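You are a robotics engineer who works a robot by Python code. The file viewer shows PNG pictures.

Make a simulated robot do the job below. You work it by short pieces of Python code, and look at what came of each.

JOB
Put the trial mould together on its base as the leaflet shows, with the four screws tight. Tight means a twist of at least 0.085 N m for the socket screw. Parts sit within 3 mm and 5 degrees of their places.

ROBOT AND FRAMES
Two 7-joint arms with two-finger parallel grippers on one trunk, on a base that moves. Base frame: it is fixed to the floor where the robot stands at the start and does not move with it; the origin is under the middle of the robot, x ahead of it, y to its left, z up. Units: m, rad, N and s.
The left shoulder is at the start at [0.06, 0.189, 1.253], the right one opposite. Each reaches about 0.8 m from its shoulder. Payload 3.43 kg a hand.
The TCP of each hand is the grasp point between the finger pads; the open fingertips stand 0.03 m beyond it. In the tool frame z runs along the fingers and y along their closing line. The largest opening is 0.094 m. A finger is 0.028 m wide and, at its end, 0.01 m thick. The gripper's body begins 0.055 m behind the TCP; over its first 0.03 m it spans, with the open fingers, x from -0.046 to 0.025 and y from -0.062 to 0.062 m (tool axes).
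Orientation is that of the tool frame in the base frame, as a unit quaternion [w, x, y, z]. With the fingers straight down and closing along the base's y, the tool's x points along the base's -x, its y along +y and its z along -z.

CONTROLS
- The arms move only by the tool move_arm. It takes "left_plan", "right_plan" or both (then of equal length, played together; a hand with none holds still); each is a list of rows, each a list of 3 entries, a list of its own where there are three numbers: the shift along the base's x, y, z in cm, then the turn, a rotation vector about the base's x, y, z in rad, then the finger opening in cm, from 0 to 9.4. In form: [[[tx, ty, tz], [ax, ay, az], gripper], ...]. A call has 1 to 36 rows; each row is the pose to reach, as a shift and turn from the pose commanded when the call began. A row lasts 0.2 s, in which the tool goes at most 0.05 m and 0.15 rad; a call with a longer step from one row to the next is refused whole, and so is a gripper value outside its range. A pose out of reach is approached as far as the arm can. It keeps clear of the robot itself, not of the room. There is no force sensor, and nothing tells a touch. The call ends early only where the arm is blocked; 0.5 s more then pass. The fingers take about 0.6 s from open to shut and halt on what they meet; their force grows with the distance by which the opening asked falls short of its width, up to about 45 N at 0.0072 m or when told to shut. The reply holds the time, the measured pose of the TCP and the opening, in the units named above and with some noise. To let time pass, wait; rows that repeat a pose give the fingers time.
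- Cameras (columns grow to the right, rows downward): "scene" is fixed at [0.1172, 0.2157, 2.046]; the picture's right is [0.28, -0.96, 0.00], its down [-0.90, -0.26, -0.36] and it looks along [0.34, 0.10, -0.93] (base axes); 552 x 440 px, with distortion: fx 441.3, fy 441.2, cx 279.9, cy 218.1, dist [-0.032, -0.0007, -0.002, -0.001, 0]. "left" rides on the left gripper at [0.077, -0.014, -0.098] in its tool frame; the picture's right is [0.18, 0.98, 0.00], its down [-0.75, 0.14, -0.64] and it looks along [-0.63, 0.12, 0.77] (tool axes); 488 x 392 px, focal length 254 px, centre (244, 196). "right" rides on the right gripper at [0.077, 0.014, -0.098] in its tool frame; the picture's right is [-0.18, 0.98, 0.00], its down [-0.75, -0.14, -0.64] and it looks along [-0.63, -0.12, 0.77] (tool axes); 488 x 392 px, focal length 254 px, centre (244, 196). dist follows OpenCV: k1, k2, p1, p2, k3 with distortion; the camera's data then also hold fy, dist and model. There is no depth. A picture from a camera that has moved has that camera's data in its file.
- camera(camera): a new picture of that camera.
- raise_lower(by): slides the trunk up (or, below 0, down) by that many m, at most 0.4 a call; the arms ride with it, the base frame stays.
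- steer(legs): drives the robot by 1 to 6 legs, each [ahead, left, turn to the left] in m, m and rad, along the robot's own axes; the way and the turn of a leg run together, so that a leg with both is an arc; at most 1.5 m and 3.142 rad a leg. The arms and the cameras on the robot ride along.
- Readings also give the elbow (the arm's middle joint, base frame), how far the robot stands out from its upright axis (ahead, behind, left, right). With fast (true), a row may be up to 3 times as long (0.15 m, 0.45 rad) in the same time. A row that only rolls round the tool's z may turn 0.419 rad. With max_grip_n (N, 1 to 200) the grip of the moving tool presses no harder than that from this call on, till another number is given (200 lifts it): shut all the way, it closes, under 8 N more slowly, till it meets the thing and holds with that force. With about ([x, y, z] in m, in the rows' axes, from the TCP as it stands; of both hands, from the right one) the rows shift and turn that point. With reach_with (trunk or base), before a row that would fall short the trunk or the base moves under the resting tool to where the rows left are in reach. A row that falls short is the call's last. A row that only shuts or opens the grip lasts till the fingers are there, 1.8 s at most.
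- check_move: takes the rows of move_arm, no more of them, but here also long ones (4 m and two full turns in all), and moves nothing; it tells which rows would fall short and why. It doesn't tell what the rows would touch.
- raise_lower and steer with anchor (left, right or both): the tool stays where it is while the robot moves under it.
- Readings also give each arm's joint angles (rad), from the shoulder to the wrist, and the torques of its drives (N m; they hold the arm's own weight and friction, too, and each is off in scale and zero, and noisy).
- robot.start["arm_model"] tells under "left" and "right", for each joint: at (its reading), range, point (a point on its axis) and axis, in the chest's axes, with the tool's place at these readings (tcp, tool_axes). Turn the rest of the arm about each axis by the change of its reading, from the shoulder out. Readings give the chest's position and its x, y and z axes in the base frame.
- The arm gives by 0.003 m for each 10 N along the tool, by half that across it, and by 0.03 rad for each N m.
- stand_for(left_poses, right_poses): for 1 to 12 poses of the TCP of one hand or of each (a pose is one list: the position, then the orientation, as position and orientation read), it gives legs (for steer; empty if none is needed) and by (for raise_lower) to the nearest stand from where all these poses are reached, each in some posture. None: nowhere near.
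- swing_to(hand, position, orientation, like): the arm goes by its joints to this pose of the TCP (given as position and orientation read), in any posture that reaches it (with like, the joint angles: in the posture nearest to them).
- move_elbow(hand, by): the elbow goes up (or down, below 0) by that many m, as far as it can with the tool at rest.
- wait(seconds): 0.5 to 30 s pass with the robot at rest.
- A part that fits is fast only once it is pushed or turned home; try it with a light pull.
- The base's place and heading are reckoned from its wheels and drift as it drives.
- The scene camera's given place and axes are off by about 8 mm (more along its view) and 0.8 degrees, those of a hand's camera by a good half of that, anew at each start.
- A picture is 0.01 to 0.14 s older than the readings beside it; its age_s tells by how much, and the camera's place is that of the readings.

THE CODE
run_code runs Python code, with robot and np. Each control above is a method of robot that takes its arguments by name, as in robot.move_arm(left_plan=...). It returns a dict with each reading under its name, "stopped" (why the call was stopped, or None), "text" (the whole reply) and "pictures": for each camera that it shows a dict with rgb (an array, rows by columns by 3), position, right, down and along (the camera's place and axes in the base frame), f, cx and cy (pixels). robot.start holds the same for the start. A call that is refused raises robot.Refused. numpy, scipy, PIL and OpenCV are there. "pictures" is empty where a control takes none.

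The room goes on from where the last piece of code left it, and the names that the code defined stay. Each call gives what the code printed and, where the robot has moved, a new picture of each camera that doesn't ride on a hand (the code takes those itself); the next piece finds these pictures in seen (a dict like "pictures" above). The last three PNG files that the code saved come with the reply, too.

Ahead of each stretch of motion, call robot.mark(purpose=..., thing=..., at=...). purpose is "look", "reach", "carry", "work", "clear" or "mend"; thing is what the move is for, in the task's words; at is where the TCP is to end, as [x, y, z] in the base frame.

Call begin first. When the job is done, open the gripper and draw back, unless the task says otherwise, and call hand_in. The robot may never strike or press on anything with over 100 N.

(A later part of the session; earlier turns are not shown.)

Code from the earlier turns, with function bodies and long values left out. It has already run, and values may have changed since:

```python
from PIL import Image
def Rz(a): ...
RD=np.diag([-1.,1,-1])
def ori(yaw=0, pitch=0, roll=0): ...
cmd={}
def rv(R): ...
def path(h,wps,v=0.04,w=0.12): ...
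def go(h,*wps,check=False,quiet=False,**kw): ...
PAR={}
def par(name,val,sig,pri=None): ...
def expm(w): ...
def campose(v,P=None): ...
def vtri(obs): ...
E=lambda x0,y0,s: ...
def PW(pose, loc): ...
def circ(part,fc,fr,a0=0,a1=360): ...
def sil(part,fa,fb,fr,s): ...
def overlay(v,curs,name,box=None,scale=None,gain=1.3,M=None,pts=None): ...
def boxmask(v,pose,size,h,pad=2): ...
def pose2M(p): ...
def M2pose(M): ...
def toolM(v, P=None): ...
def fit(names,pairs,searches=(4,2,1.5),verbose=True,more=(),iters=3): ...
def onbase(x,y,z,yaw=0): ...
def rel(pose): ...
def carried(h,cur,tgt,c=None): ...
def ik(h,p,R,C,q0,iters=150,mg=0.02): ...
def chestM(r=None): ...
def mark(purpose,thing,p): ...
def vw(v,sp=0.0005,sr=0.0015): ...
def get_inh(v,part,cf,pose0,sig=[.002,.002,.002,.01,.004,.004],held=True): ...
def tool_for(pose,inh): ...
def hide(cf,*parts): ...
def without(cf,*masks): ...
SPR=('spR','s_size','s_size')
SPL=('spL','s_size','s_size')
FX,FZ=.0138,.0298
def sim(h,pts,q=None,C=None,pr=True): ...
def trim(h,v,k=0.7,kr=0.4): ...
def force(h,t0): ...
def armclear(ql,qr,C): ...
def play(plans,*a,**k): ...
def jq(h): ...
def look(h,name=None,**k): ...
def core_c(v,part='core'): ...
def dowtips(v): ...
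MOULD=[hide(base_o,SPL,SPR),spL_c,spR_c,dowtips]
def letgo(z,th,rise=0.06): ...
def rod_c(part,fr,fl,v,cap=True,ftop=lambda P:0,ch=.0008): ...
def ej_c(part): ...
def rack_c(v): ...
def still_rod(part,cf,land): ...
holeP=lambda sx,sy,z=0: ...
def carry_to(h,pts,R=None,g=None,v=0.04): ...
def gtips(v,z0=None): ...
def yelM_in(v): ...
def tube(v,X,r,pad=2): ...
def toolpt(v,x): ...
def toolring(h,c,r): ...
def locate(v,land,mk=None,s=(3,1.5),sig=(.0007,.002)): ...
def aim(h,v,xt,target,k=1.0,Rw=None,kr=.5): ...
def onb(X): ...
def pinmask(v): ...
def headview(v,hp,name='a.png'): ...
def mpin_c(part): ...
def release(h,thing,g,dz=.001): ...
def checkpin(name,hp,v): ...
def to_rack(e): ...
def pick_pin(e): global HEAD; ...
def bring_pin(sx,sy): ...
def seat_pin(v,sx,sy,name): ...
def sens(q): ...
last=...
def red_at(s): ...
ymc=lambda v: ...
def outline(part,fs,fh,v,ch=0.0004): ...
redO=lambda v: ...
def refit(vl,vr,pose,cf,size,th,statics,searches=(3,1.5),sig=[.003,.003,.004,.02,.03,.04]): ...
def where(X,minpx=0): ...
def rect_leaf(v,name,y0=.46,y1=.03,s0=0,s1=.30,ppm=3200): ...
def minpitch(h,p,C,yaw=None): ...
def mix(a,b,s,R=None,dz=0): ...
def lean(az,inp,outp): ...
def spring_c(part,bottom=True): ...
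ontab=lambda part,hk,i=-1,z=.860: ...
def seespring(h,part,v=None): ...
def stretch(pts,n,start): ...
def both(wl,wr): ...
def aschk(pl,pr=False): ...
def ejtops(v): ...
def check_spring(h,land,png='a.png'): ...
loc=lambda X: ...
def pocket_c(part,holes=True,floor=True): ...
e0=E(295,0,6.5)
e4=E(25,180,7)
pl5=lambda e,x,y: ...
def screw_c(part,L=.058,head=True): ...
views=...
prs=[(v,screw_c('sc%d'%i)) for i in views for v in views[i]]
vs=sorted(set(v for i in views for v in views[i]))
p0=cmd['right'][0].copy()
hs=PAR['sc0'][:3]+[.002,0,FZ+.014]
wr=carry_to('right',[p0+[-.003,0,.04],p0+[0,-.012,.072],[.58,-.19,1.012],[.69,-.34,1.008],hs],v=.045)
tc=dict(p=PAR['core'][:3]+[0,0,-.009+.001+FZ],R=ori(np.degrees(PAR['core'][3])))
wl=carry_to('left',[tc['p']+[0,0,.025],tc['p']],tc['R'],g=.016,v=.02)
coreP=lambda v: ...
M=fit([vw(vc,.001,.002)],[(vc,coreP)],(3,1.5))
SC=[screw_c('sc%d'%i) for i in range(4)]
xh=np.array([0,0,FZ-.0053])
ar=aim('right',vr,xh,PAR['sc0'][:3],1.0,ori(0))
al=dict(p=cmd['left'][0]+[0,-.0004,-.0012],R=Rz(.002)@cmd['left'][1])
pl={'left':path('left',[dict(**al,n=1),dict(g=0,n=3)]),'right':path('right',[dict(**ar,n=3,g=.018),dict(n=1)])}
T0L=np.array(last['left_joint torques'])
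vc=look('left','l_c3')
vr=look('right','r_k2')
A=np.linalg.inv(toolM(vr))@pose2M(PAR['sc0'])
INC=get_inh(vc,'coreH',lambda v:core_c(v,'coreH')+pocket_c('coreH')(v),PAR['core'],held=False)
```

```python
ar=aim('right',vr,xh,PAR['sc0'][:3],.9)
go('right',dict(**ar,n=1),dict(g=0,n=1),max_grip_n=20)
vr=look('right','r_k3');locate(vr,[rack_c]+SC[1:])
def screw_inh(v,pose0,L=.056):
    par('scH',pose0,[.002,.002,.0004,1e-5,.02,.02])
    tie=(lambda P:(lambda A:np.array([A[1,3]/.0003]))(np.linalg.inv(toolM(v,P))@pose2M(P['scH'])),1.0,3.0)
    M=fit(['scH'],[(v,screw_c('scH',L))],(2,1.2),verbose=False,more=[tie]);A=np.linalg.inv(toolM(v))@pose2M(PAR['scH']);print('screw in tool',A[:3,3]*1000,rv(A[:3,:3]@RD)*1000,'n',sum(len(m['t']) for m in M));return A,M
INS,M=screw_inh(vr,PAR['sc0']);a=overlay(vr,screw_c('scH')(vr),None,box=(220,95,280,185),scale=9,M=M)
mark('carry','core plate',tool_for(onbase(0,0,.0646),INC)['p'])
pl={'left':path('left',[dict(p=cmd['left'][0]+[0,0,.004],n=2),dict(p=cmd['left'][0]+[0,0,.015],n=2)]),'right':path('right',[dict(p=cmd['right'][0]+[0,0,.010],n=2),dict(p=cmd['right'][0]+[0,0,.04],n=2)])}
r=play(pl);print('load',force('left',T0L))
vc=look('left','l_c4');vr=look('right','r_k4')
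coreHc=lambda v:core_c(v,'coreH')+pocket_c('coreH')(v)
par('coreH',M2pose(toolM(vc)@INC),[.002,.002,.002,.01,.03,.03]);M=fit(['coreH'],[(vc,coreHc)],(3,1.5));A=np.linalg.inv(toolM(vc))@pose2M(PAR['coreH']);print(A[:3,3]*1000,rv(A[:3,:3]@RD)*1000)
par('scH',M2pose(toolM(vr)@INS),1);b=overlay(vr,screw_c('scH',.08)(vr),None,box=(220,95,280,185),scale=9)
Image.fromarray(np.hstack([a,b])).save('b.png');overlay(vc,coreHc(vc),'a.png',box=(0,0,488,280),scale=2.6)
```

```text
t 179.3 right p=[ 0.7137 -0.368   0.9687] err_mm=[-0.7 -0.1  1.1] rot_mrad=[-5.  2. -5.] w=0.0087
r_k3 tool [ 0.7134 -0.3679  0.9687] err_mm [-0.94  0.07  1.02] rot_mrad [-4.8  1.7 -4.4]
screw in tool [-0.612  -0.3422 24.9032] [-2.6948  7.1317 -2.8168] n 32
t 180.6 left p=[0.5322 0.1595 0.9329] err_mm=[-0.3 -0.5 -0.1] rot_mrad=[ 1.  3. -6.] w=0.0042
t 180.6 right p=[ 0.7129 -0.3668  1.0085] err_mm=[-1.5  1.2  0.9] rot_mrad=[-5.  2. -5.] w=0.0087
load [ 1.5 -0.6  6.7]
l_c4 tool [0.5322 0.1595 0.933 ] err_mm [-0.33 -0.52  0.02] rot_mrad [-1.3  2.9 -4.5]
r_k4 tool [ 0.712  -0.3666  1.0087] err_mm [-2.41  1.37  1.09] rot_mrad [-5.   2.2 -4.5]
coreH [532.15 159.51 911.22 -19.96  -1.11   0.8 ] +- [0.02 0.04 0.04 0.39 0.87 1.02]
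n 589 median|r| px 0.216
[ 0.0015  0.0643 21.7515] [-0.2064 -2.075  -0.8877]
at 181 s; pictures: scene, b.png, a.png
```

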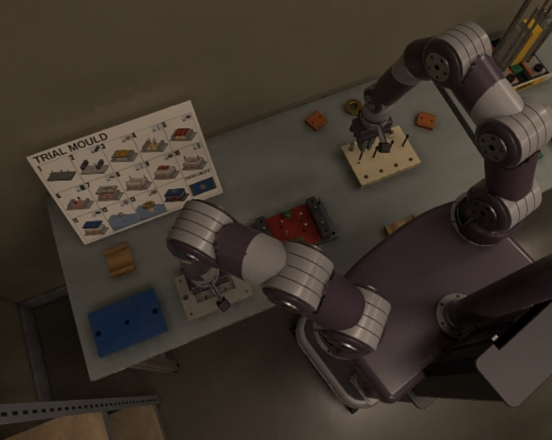

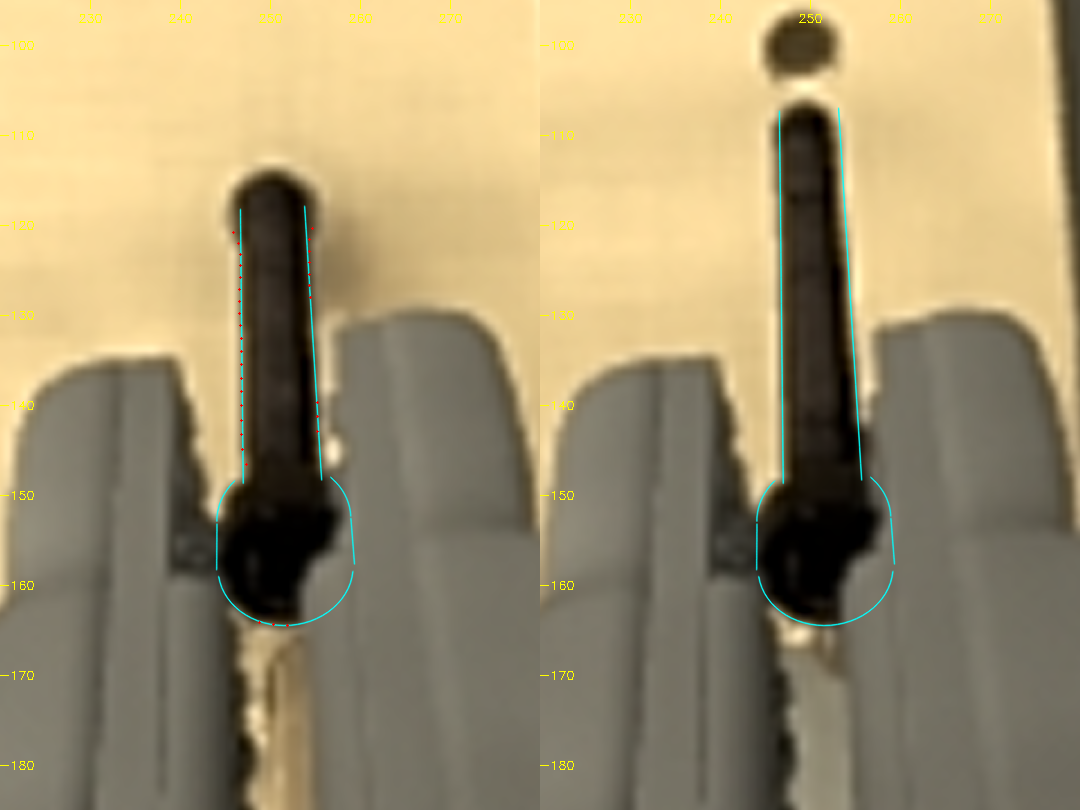

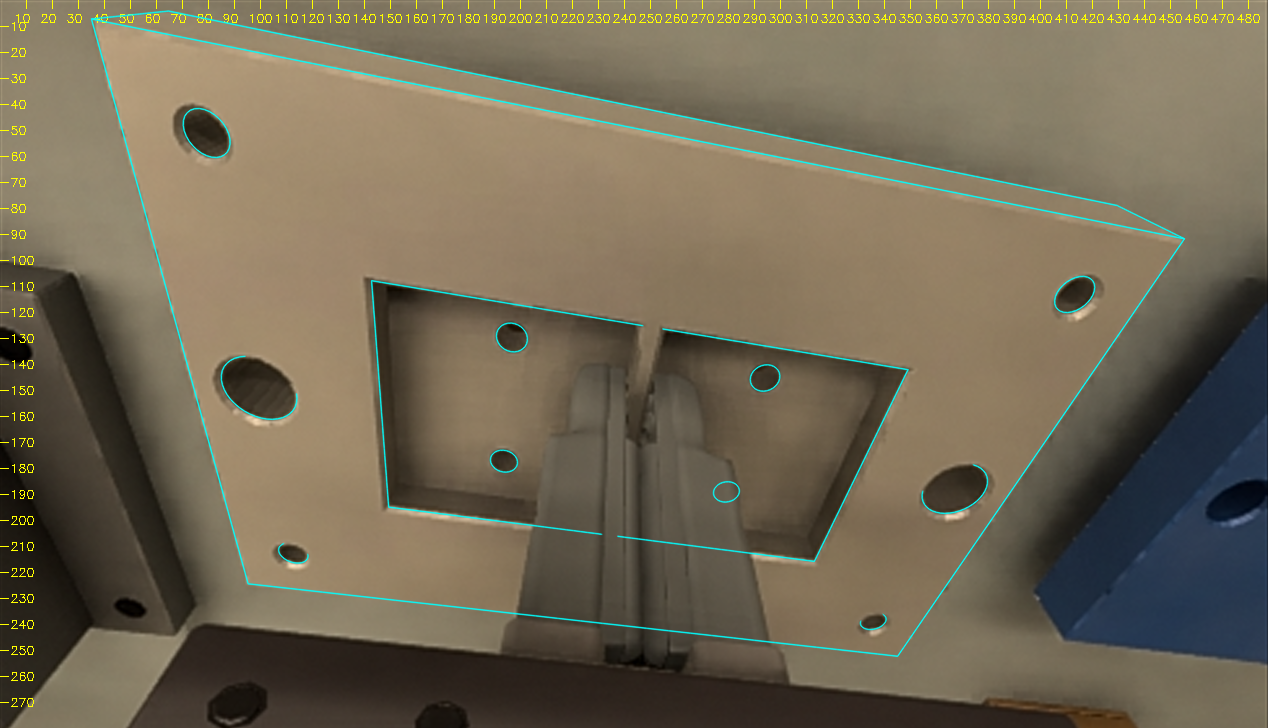

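```python
def tip_len(v,part='scH'):
    par('sc_L',[.075],[.005]);o,_=campose(v);d=o-PAR[part][:3];a=np.degrees(np.arctan2(d[1],d[0])-PAR[part][3])
    cf=lambda v:[circ(part,lambda P:np.array([0,0,-P['sc_L'][0]+.0006]),lambda P:P['sc_dim'][2],a-50,a+50)]
    fit(['sc_L'],[(v,cf)],(2,1.2))
tip_len(vr)
INC=A
CH=.0209
hc=tool_for(onbase(0,0,.072+CH+.010),INC);print(hc['p'])
p0=cmd['left'][0]
wl=carry_to('left',[p0+[.003,-.01,.04],[.548,.115,1.0],[.565,.05,1.008],hc['p']+[-.005,.03,.005],hc['p']],hc['R'],v=.036)
wait_r=np.array([.585,-.28,1.005])
wr=carry_to('right',[[.68,-.335,1.012],wait_r],ori(40),v=.04)
pl=both(wl,wr);aschk(pl,True)
print([np.round(p,3) for p,R,g in pl['left']])
```

```text
sc_L [75.14] +- [0.33]
n 8 median|r| px 0.227
[ 0.5986 -0.1009  1.0005]
[ 0.51  0.78  0.47  1.79 -0.01  0.11 -0.74] [0.02 0.46 0.67 1.69 0.01 0.33 0.17] 0.435 0.0
[ 0.49  0.72  0.46  1.83 -0.01  0.13 -0.73] [0.   0.44 0.68 1.7  0.01 0.31 0.15] 0.428 0.0
[ 0.44  0.64  0.45  1.9  -0.01  0.16 -0.68] [-0.04  0.42  0.69  1.73  0.01  0.3   0.12] 0.416 0.0
[ 0.37  0.57  0.45  1.95 -0.01  0.17 -0.6 ] [-0.08  0.4   0.7   1.76  0.01  0.28  0.09] 0.402 0.0
[ 0.27  0.54  0.46  1.98 -0.01  0.16 -0.5 ] [-0.12  0.38  0.72  1.79  0.01  0.25  0.06] 0.389 0.0
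[ 0.17  0.52  0.46  2.01 -0.01  0.15 -0.4 ] [-0.16  0.36  0.74  1.82  0.01  0.23  0.03] 0.374 0.0
[ 0.06  0.52  0.47  2.02 -0.01  0.14 -0.29] [-0.2   0.34  0.75  1.85  0.01  0.2  -0.  ] 0.336 0.0
[-0.05  0.52  0.47  2.02 -0.01  0.14 -0.19] [-0.25  0.32  0.77  1.88  0.01  0.17 -0.03] 0.294 0.0
[-0.15  0.53  0.47  2.   -0.01  0.15 -0.08] [-0.3   0.3   0.78  1.9   0.01  0.15 -0.05] 0.252 0.0
[-0.25  0.54  0.46  1.98 -0.01  0.16  0.01] [-0.35  0.29  0.79  1.92  0.01  0.13 -0.07] 0.213 0.0
[-0.31  0.56  0.46  1.96 -0.01  0.17  0.08] [-0.37  0.29  0.8   1.93  0.01  0.12 -0.08] 0.189 0.0
[-0.33  0.56  0.46  1.96 -0.01  0.17  0.09] [-0.39  0.28  0.81  1.94  0.01  0.11 -0.09] 0.18 0.0
arm 0.18 hands 73.0 every row is in reach
[array([0.533, 0.158, 0.939]), array([0.534, 0.153, 0.959]), array([0.54 , 0.137, 0.983]), array([0.549, 0.112, 1.   ]), array([0.557, 0.081, 1.004]), array([0.565, 0.05 , 1.008]), array([0.572, 0.019, 1.007]), array([ 0.58 , -0.013,  1.007]), array([ 0.587, -0.044,  1.006]), array([ 0.594, -0.075,  1.005]), array([ 0.598, -0.094,  1.002]), array([ 0.599, -0.101,  1.001])]
at 181 s; pictures: scene
```

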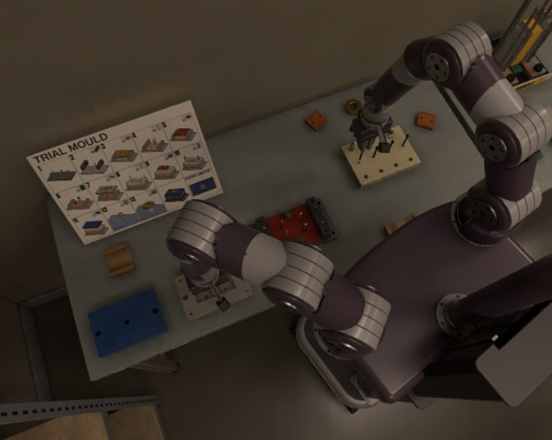

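```python
r=play(pl)
vc=look('left','l_c5');vr=look('right','r_c5')
par('coreH',M2pose(toolM(vc)@INC),[.002,.002,.002,.01,.01,.01])
overlay(vc,[c for f_ in MOULD for c in f_(vc)],'a.png',box=(0,0,488,280),scale=2.6);overlay(vr,core_c(vr,'coreH')+[c for f_ in MOULD for c in f_(vr)],'b.png',box=(0,0,488,280),scale=2.6)
```

```text
t 184.1 left p=[ 0.5996 -0.1012  1.0017] err_mm=[ 1.  -0.3  1.1] rot_mrad=[ 1.  1. -5.] w=0.0042
t 184.1 right p=[ 0.584  -0.2786  1.0058] err_mm=[-1.   1.4  0.8] rot_mrad=[-1. -1. -4.] w=0.0087
l_c5 tool [ 0.5991 -0.1016  1.0014] err_mm [ 0.42 -0.65  0.88] rot_mrad [ 0.8  0.6 -3.6]
r_c5 tool [ 0.5838 -0.2786  1.0049] err_mm [-1.21  1.35 -0.05] rot_mrad [-1.1  0.  -4.5]
at 184 s; pictures: scene, a.png, b.png
```

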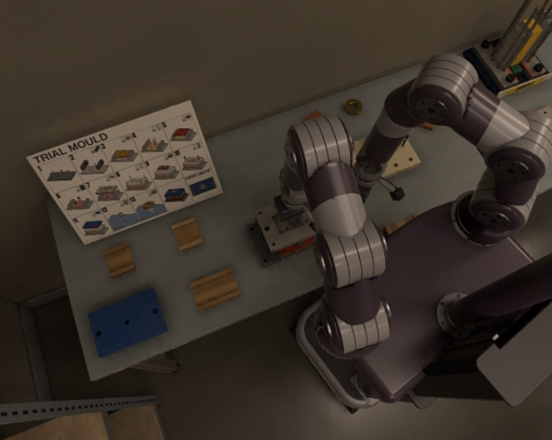

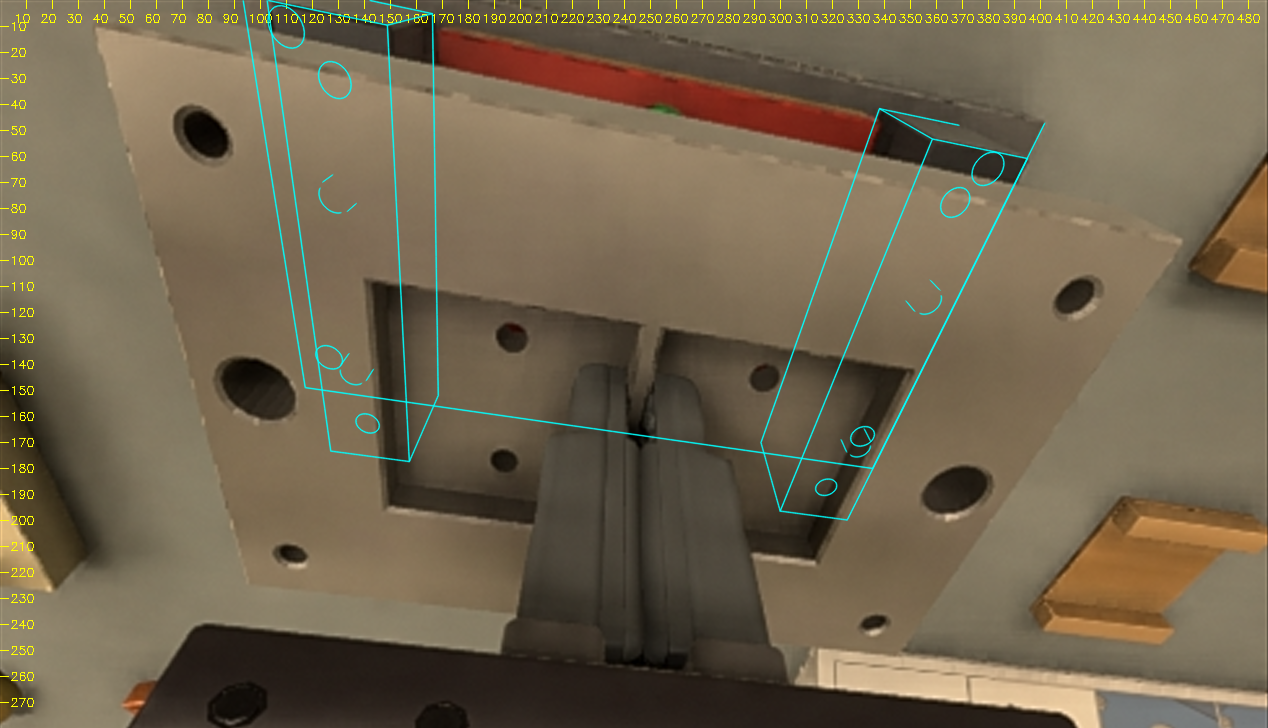

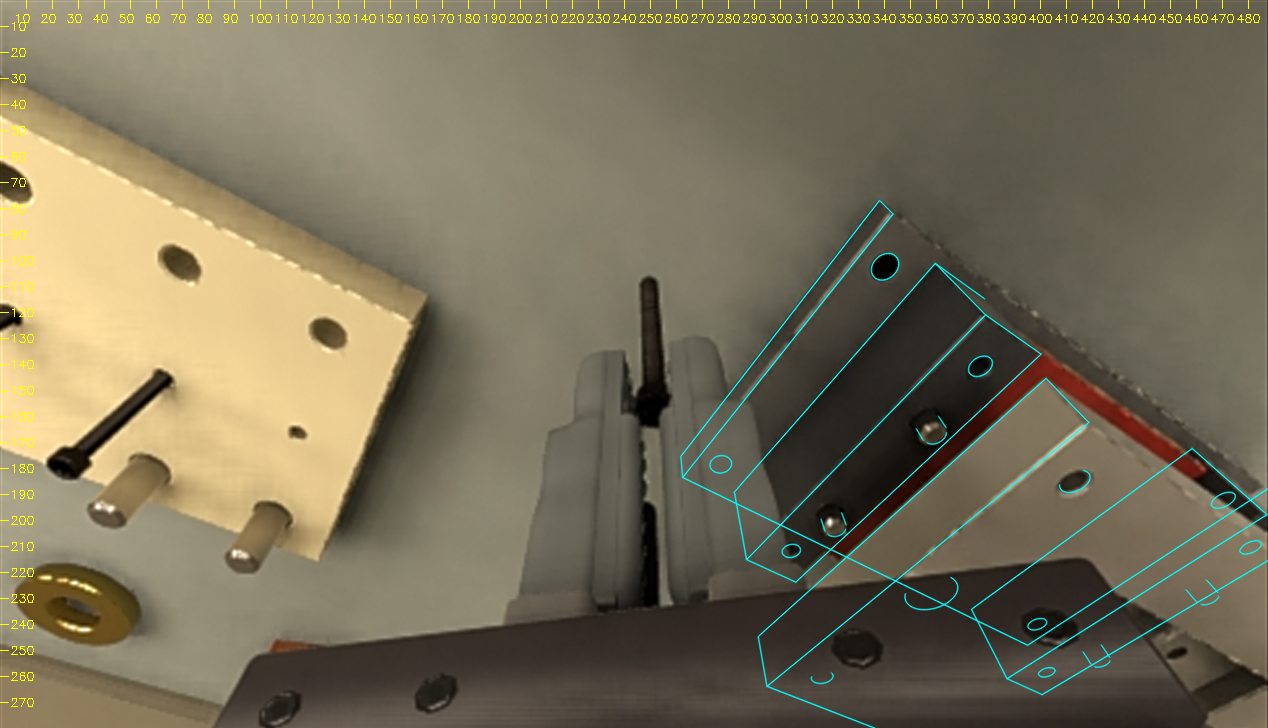

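```python
baseO=hide(lambda v:outline('base',lambda P:P['b_size'],lambda P:P['b_h'][0],v),SPL,SPR)
def see_core(vl=None,vr=None,png=True):
    vl=vl or look('left');vr=vr or look('right');par('coreH',M2pose(toolM(vl)@INC),[.003,.003,.003,.02,.03,.03])
    cO=lambda v:outline('coreH',lambda P:P['c_size'],lambda P:P['c_h'][0],v)+core_c(v,'coreH')[-6:]
    for s in(2.5,1.5):
        prs=[(vl,lambda v:cO(v)+pocket_c('coreH',holes=False)(v)),(vr,cO),(vr,rack_c)]
        for v in(vl,vr):
            m=boxmask(v,PAR['coreH'],PAR['c_size'],CH,pad=2);prs+=[(v,without(c,m)) for c in MOULD+[baseO]]
        M=fit(['coreH',vw(vl,.0007,.002),vw(vr,.0007,.002)],prs,(s,),verbose=False)
    A=np.linalg.inv(INC)@np.linalg.inv(toolM(vl))@pose2M(PAR['coreH'])
    print('core on base',rel(PAR['coreH']),'slip',np.round(np.r_[A[:3,3],rv(A[:3,:3])]*1000,1),'\n corr',np.round(PAR['vw_'+vl]*1000,1),np.round(PAR['vw_'+vr]*1000,1))
    if png: overlay(vl,[m['cur'] for m in M if m['v']==vl],'a.png',box=(0,0,488,260),M=M);overlay(vr,[m['cur'] for m in M if m['v']==vr],'b.png',box=(250,60,488,260),M=M)
    return vl,vr
see_core(vc,vr)
```

```text
core on base [  0.52  -0.88 103.89  -3.09   1.88   2.13] slip [-0.  -0.   0.   1.   1.  -0.1] 
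 corr [ 0.2 -0.3  0.1  0.   0.5  0.6] [ 0.4 -0.1  0.5  0.6  1.8  1.3]
at 184 s; pictures: a.png, b.png
```

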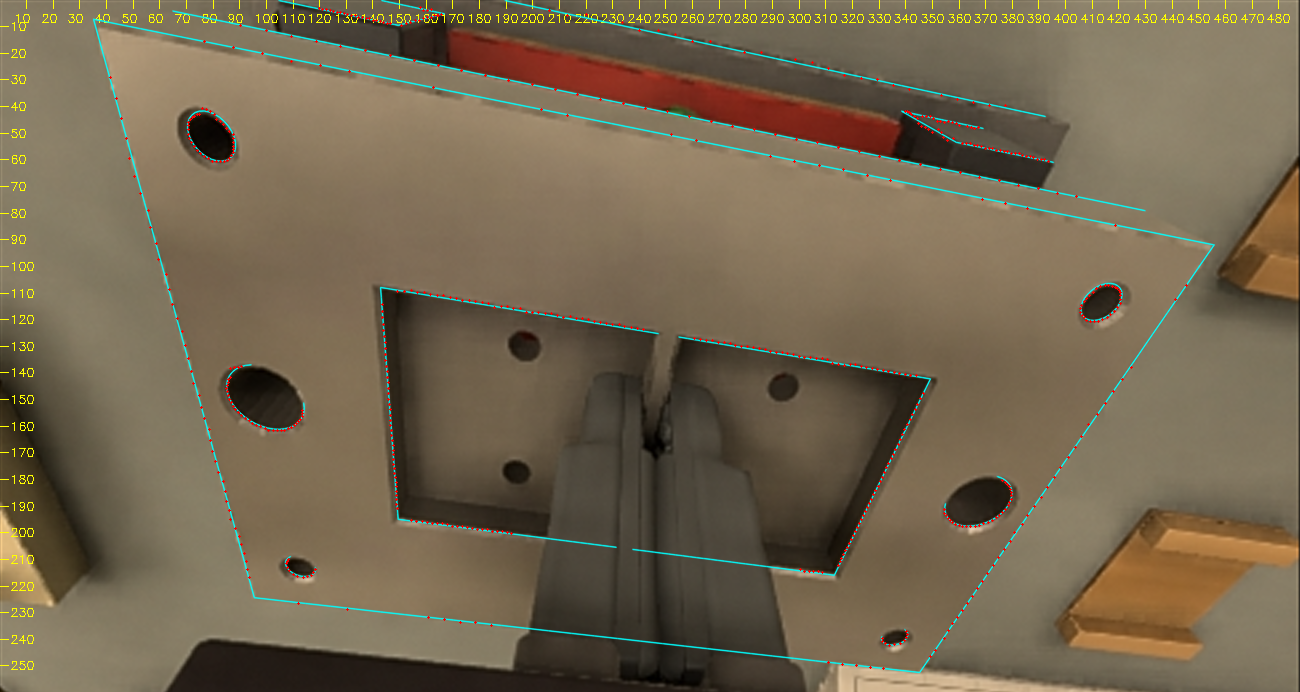

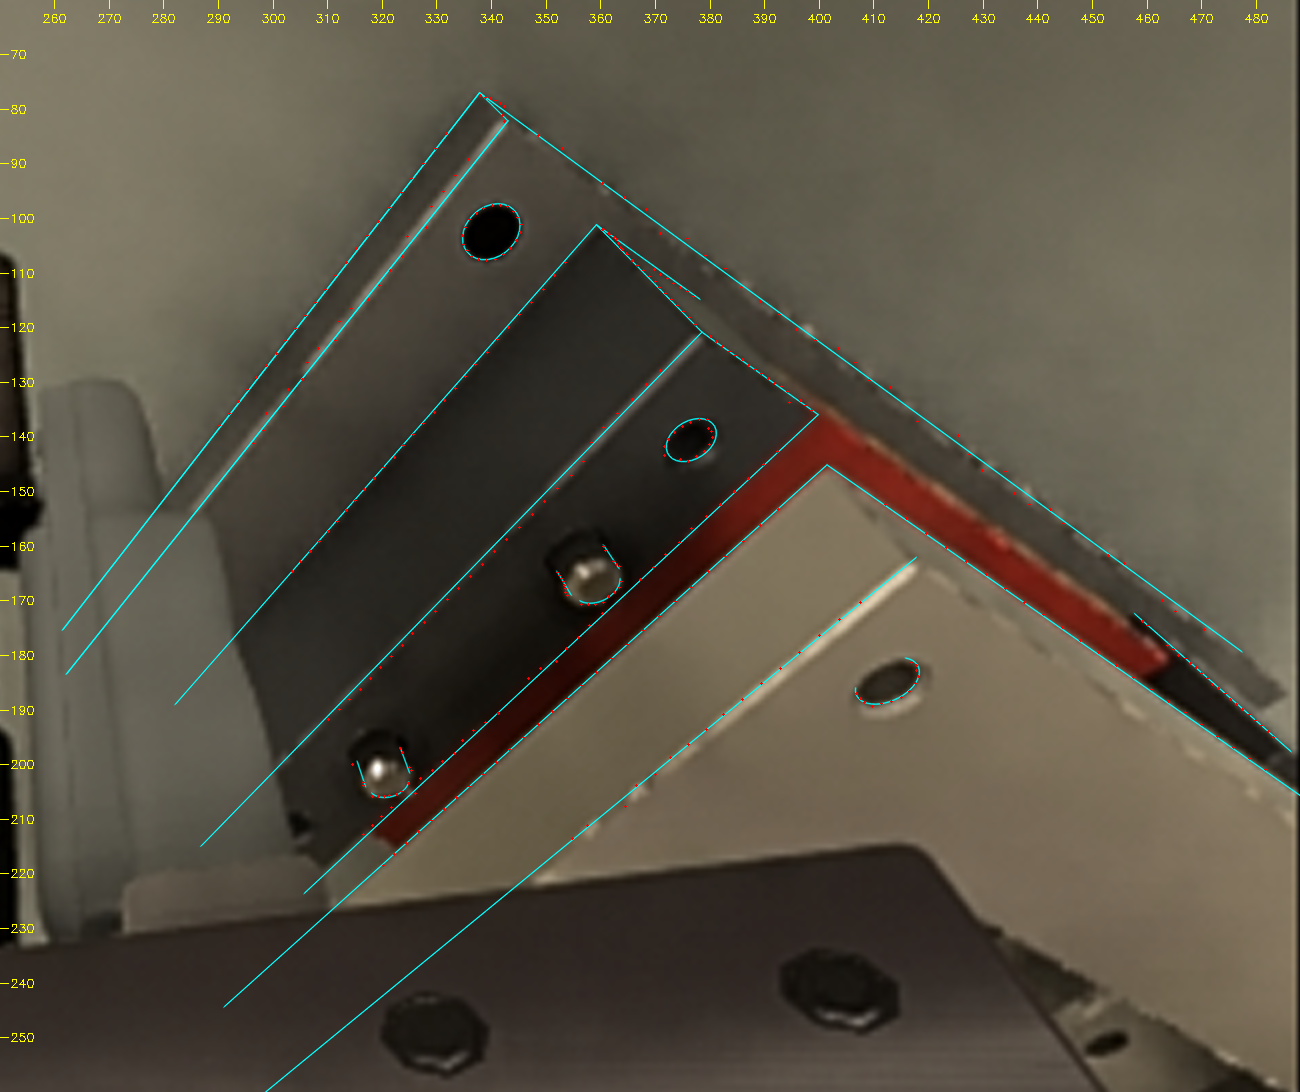

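```python
def core_to(z,k=.9,kr=.6):
    a=carried('left',PAR['coreH'],onbase(0,0,z));p0,R0=cmd['left'];d=a['p']-p0;d[:2]*=k;return dict(p=p0+d,R=expm(kr*rv(a['R']@R0.T))@R0)
go('left',dict(**core_to(.072+CH+.002),n=2))
vc,vr=see_core(png=False);T1L=np.array(last['left_joint torques'])
```

```text
t 185.0 left p=[ 0.5981 -0.101   0.9916] err_mm=[-0. -1.  0.] rot_mrad=[ 2.  2. -7.] w=0.0042
l128 tool [ 0.5978 -0.1005  0.9915] err_mm [-0.34 -0.39 -0.05] rot_mrad [ 2.1  1.5 -4.6]
r129 tool [ 0.5839 -0.2786  1.0049] err_mm [-1.13  1.36 -0.05] rot_mrad [-1.1  0.  -4.6]
core on base [-0.29  1.01 93.98 -1.76  4.24  3.43] slip [-0.  -0.   0.   0.9  1.  -0.3] 
 corr [0.9 0.2 0.2 2.4 2.2 1.3] [ 0.7  0.3  0.7 -0.6  3.1  1. ]
at 185 s; pictures: scene
```

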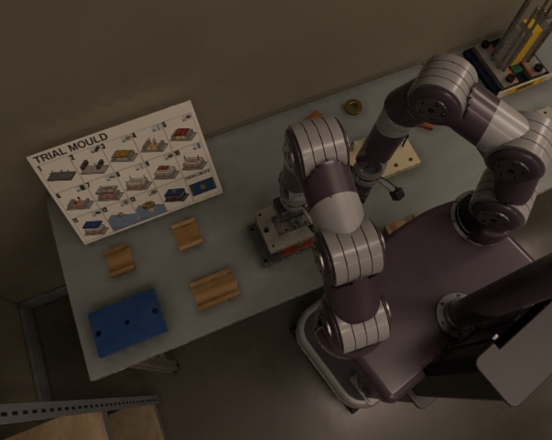

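```python
a=core_to(.072+CH,k=.55,kr=.4)
go('left',dict(**a,n=1),dict(p=a['p']+[0,0,-.003],n=1),dict(p=a['p']+[0,0,-.007],n=1),dict(p=a['p']+[0,0,-.013],n=1))
print('load change',force('left',T1L))
vc,vr=see_core()
```

```text
t 186.1 left p=[ 0.6004 -0.1009  0.9774] err_mm=[ 2.1 -0.3 -0.1] rot_mrad=[ 4.  3. -7.] w=0.0042
load change [-0.4 -0.4 -1.4]
l130 tool [ 0.5997 -0.1009  0.9777] err_mm [ 1.44 -0.31  0.26] rot_mrad [ 2.9  2.9 -5.9]
r131 tool [ 0.5839 -0.2786  1.0049] err_mm [-1.07  1.37 -0.05] rot_mrad [-1.1  0.  -4.6]
core on base [ 0.15  0.11 79.59 -3.73 -1.37  1.45] slip [-0.   0.   0.  -0.3  0.6 -0.3] 
 corr [-0.8  0.2 -0.5 -1.1  0.5 -0.1] [ 0.5 -0.2  0.3  0.9  1.7  1.6]
at 186 s; pictures: scene, a.png, b.png
```

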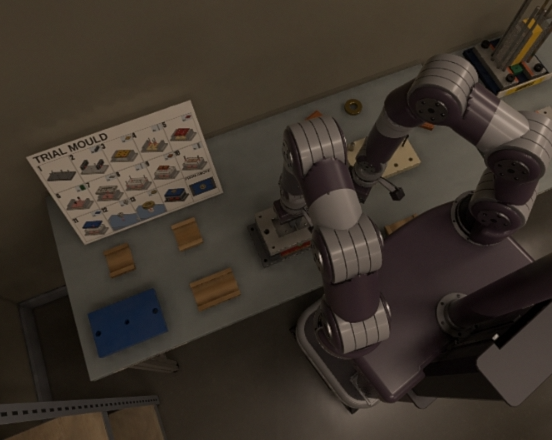

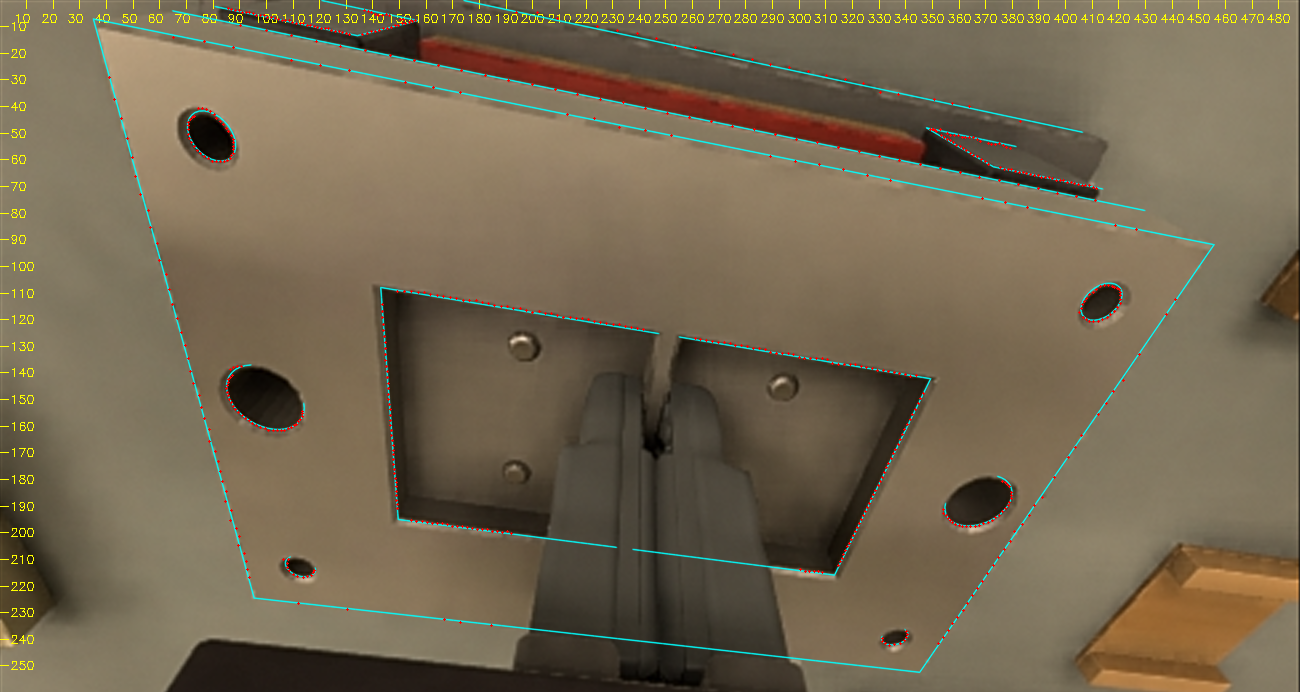

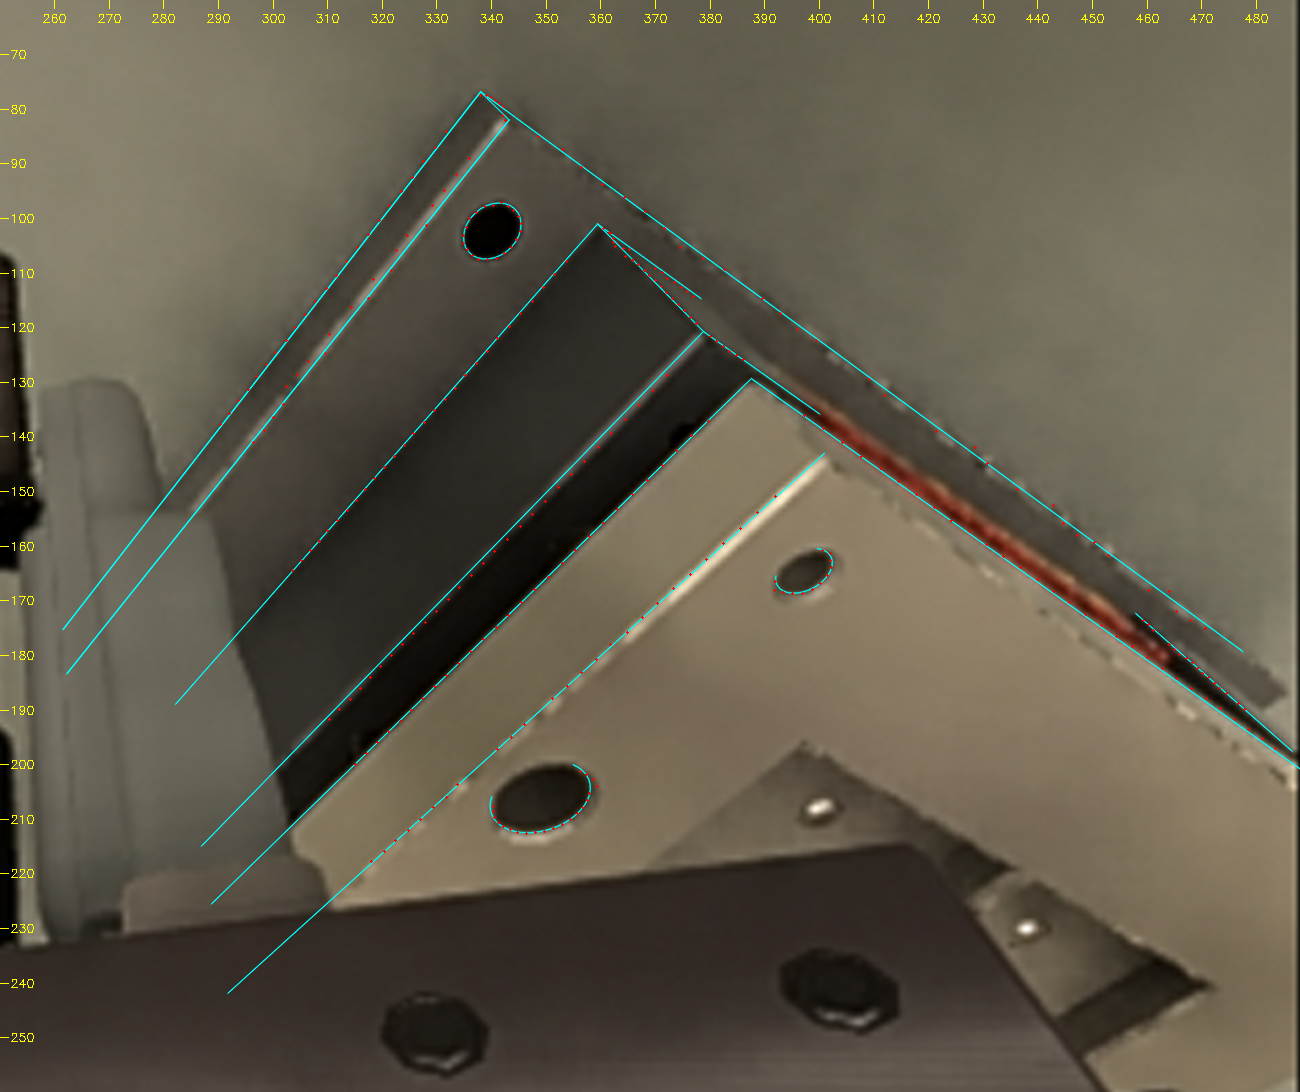

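```python
a=core_to(.0745,k=.5,kr=.7)
go('left',dict(**a,n=1),dict(p=a['p']+[0,0,-.003],n=1),dict(p=a['p']+[0,0,-.007],n=1),dict(p=a['p']+[0,0,-.0125],n=2))
print('load change',force('left',T1L))
vc,vr=see_core()
```

```text
t 187.5 left p=[ 0.5988 -0.1009  0.9628] err_mm=[ 0.6 -0.3  2.9] rot_mrad=[-0.  1. -2.] w=0.0042
load change [  0.8   3.3 -10.2]
l132 tool [ 0.5987 -0.1008  0.9627] err_mm [ 0.55 -0.15  2.85] rot_mrad [-0.3  1.7 -1.2]
r133 tool [ 0.5824 -0.2792  1.0047] err_mm [-2.61  0.78 -0.34] rot_mrad [-0.4 -0.6 -3.2]
core on base [-0.07 -0.01 64.55  0.68 -1.02  1.11] slip [-0.   0.  -0.   2.4  3.8 -0.5] 
 corr [-0.3  0.3 -0.5 -1.2 -0.6 -2.8] [ 1.1 -0.3  0.7  1.5  1.   1.2]
at 188 s; pictures: scene, a.png, b.png
```

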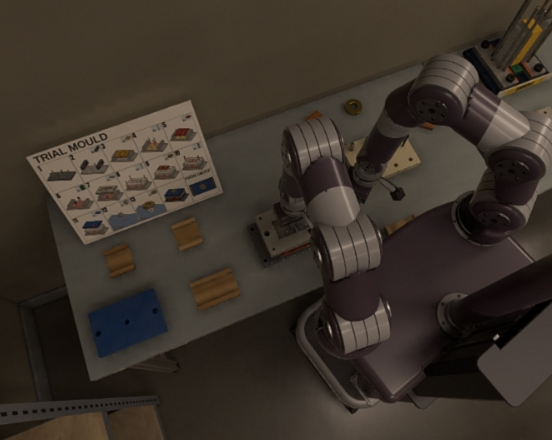

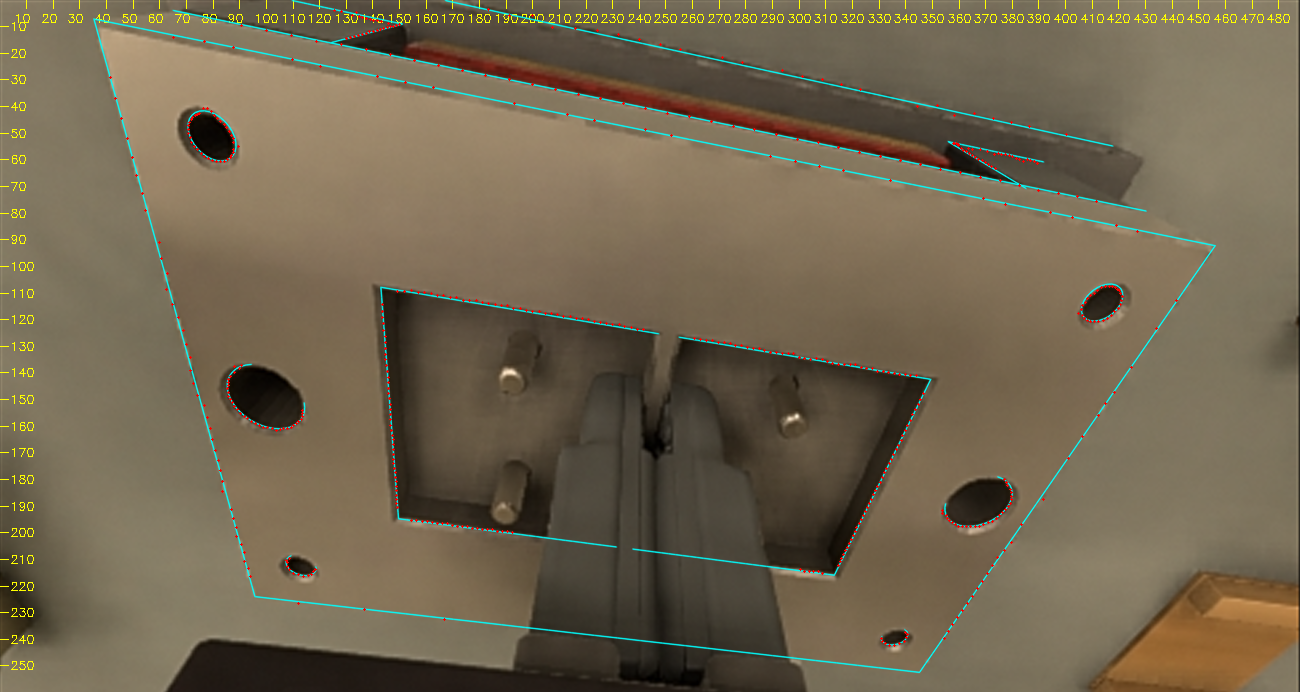

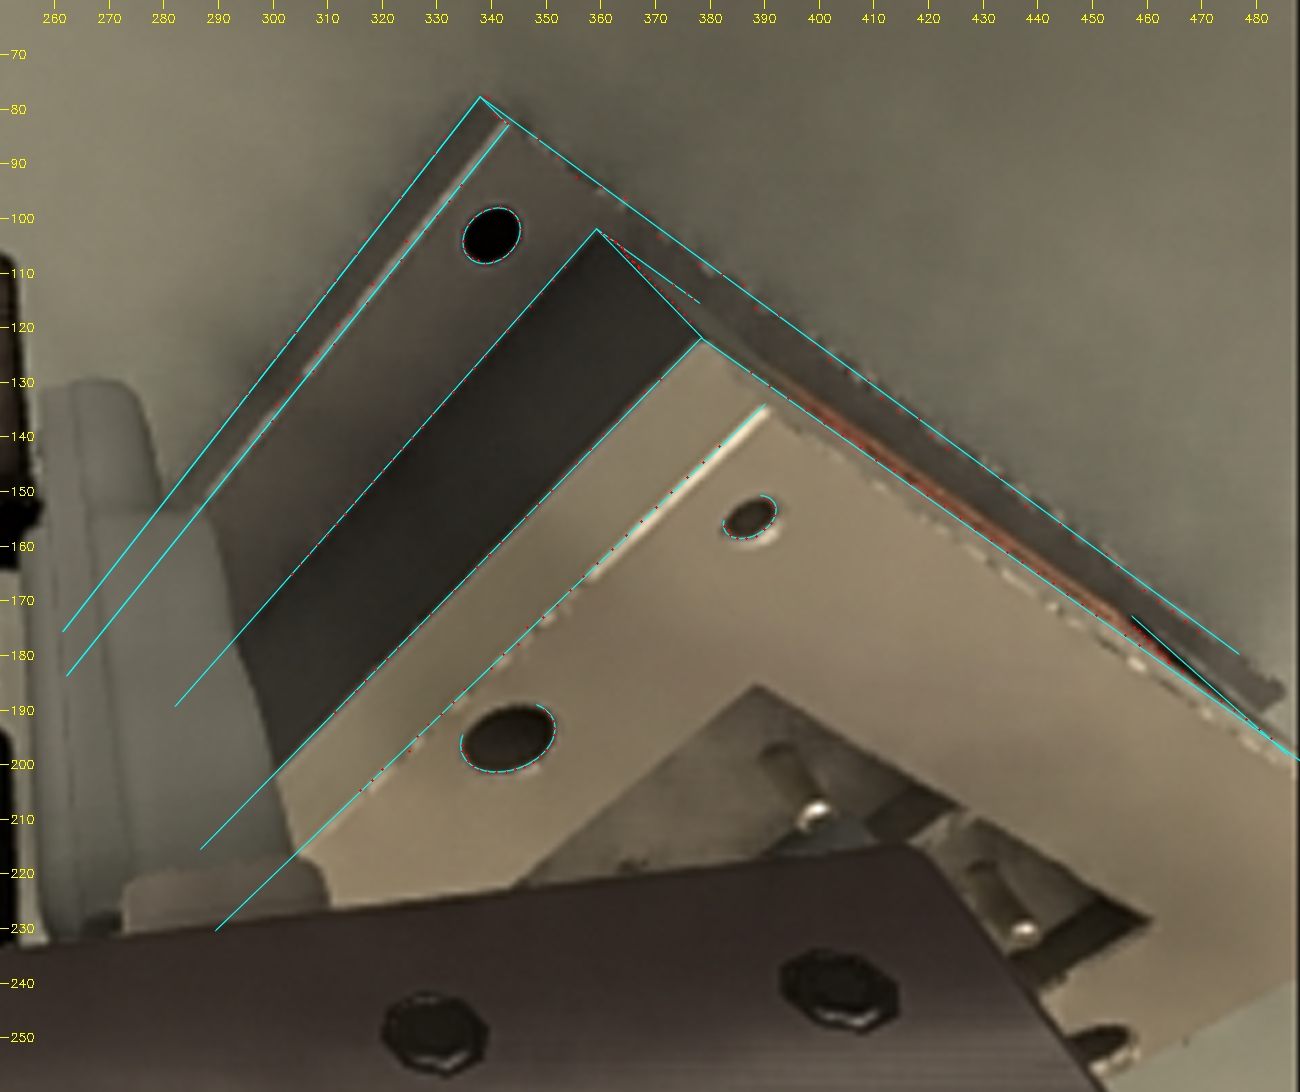

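```python
par('coreM',onbase(0,0,.0645)[:4],[.0003,.0003,.0003,.002])
p0=cmd['left'][0].copy();mark('clear','core plate',p0+[0,0,.05])
go('left',dict(p=p0+[0,0,.002],g=.014,n=2),quiet=True)
SL=.0751;xs=(INS@[0,0,-SL,1])[:3];print(xs)
scrP=lambda sx,sy,z=0:PW(PAR['coreM'],[sx*PAR['scr'][0],sy*PAR['scr'][1],z])[0]
Rs=ori(40);hs=scrP(-1,-1,.007)-Rs@xs;print(hs)
parkL=dict(p=np.array([.575,.16,1.0]),R=ori(-68,28))
wl=carry_to('left',[p0+[0,0,.03],p0+[0,.012,.048],[.585,.05,1.015],parkL['p']],v=.036)
for i,w in enumerate(wl):
    s=np.clip((i-1)/(len(wl)-2.),0,1);w['R']=expm(rv(parkL['R']@cmd['left'][1].T)*s)@cmd['left'][1]
wr=[dict(p=cmd['right'][0],n=2)]+carry_to('right',[[.575,-.255,1.045],hs+[.005,-.03,.01],hs],Rs,v=.024)
pl=both(wl,wr);aschk(pl,True);print([round(float(np.linalg.norm(rv(b[1]@a[1].T))),2) for a,b in zip(pl['left'],pl['left'][1:])])
q=sim('left',[dict(p=p,R=R) for p,R,g in pl['left']],pr=False)[-1]
for sx,sy in((-1,1),(1,1)):
    for dz in(.03,.107):
        qr,e=ik('right',scrP(sx,sy,dz),ori(0),chestM(),np.array([-.8,.7,.6,1.3,0,.4,1.8]));print(np.round(qr,2),e,armclear(q,qr,chestM()))
```

```text
[-0.0001 -0.0001  0.1   ]
[ 0.5502 -0.1769  1.0474]
[-0.33  0.63  0.51  1.89  0.02  0.1   0.07] [-0.4   0.29  0.79  1.95  0.01  0.11 -0.07] 0.18 0.0
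[-0.32  0.57  0.49  1.93  0.01  0.15  0.07] [-0.4   0.29  0.79  1.95  0.01  0.11 -0.07] 0.182 0.0
[-0.22  0.45  0.58  1.94  0.29  0.13 -0.44] [-0.41  0.28  0.78  1.96  0.01  0.12 -0.06] 0.195 0.0
[-0.07  0.26  0.86  1.79  0.52  0.18 -0.93] [-0.44  0.25  0.76  1.97  0.    0.16 -0.04] 0.225 0.0
[ 0.08  0.13  1.06  1.65  0.61  0.27 -1.29] [-0.47  0.22  0.73  1.99  0.    0.21  0.  ] 0.257 0.0
[ 0.23  0.08  1.16  1.53  0.65  0.37 -1.58] [-0.52  0.2   0.71  1.99  0.    0.25  0.05] 0.287 0.0
[ 0.36  0.1   1.21  1.42  0.65  0.48 -1.83] [-0.58  0.2   0.69  1.97  0.    0.28  0.11] 0.302 0.0
[ 0.48  0.18  1.21  1.3   0.63  0.59 -2.04] [-0.64  0.21  0.68  1.95  0.    0.3   0.17] 0.297 0.0
[ 0.58  0.29  1.18  1.17  0.59  0.71 -2.21] [-0.69  0.24  0.66  1.92  0.    0.32  0.22] 0.289 0.0
[ 0.64  0.39  1.13  1.06  0.56  0.83 -2.36] [-0.72  0.27  0.66  1.88  0.    0.33  0.25] 0.283 0.0
[ 0.67  0.46  1.1   0.99  0.54  0.92 -2.49] [-0.74  0.29  0.65  1.86  0.    0.34  0.26] 0.282 0.0
arm 0.18 hands 76.0 every row is in reach
[0.0, 0.14, 0.14, 0.14, 0.14, 0.14, 0.14, 0.14, 0.14, 0.14]
[-0.93  0.82  0.55  1.21  0.    0.57  1.15] 7.407124224369704e-07 0.22137823171336657
[-0.93  0.64  0.51  1.3   0.    0.69  1.15] 7.842645169822242e-07 0.20981410100435668
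[-0.75  0.98  0.43  1.02  0.    0.71  0.98] 7.503818982428723e-07 0.26167994339825706
[-0.75  0.81  0.41  1.11  0.    0.82  0.98] 5.466147278281559e-07 0.26842992226687895
at 188 s; pictures: scene
```

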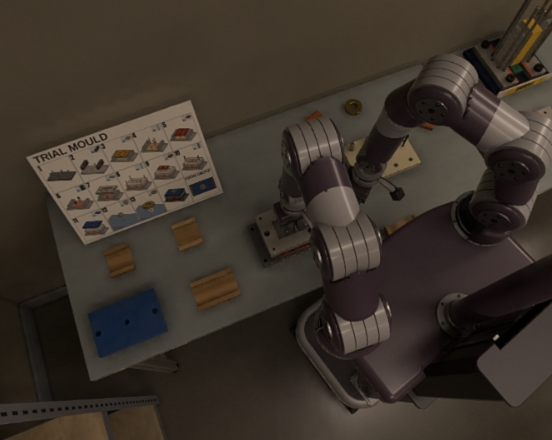

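```python
parkL=dict(p=np.array([.57,.155,1.025]),R=ori(-60,24))
wl=carry_to('left',[p0+[0,0,.03],p0+[0,.012,.048],[.585,.05,1.022],parkL['p']],v=.036)
for i,w in enumerate(wl):
    s=np.clip((i-1)/(len(wl)-2.),0,1);w['R']=expm(rv(parkL['R']@cmd['left'][1].T)*s)@cmd['left'][1]
pl=both(wl,wr);aschk(pl)
mark('carry','first screw',scrP(-1,-1,.0064+.004+FZ-.005))
r=play(pl);print(jq('left'),jq('right'))
coreMc=lambda v:outline('coreM',lambda P:P['c_size'],lambda P:P['c_h'][0],v)+core_c(v,'coreM')[-6:]+pocket_c('coreM',holes=False)(v)
vl=look('left','l_k5');vr=look('right','r_k5')
par('scH',M2pose(toolM(vr)@INS),1)
overlay(vl,coreMc(vl)+screw_c('scH',SL)(vl),'a.png',box=(100,100,400,280),scale=4);overlay(vr,coreMc(vr)+screw_c('scH',SL)(vr),'b.png',box=(150,40,488,260),scale=3.7)
```

```text
arm 0.18 hands 76.0 every row is in reach
t 191.5 left p=[0.5725 0.1554 1.0238] err_mm=[ 2.5  0.4 -1.2] rot_mrad=[-6. -3.  4.] w=0.0146
t 191.5 right p=[ 0.5494 -0.1746  1.0476] err_mm=[-0.8  2.3  0.2] rot_mrad=[-1. -3. -4.] w=0.0087
[ 0.649  0.298  1.103  1.175  0.565  0.803 -2.367] [-0.737  0.284  0.653  1.868  0.     0.337  0.269]
l_k5 tool [0.5721 0.1556 1.024 ] err_mm [ 2.07  0.59 -0.97] rot_mrad [-5.  -1.3  5.1]
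r_k5 tool [ 0.5495 -0.1741  1.0475] err_mm [-0.71  2.76  0.12] rot_mrad [-0.6 -2.1 -3.3]
at 192 s; pictures: scene, a.png, b.png
```

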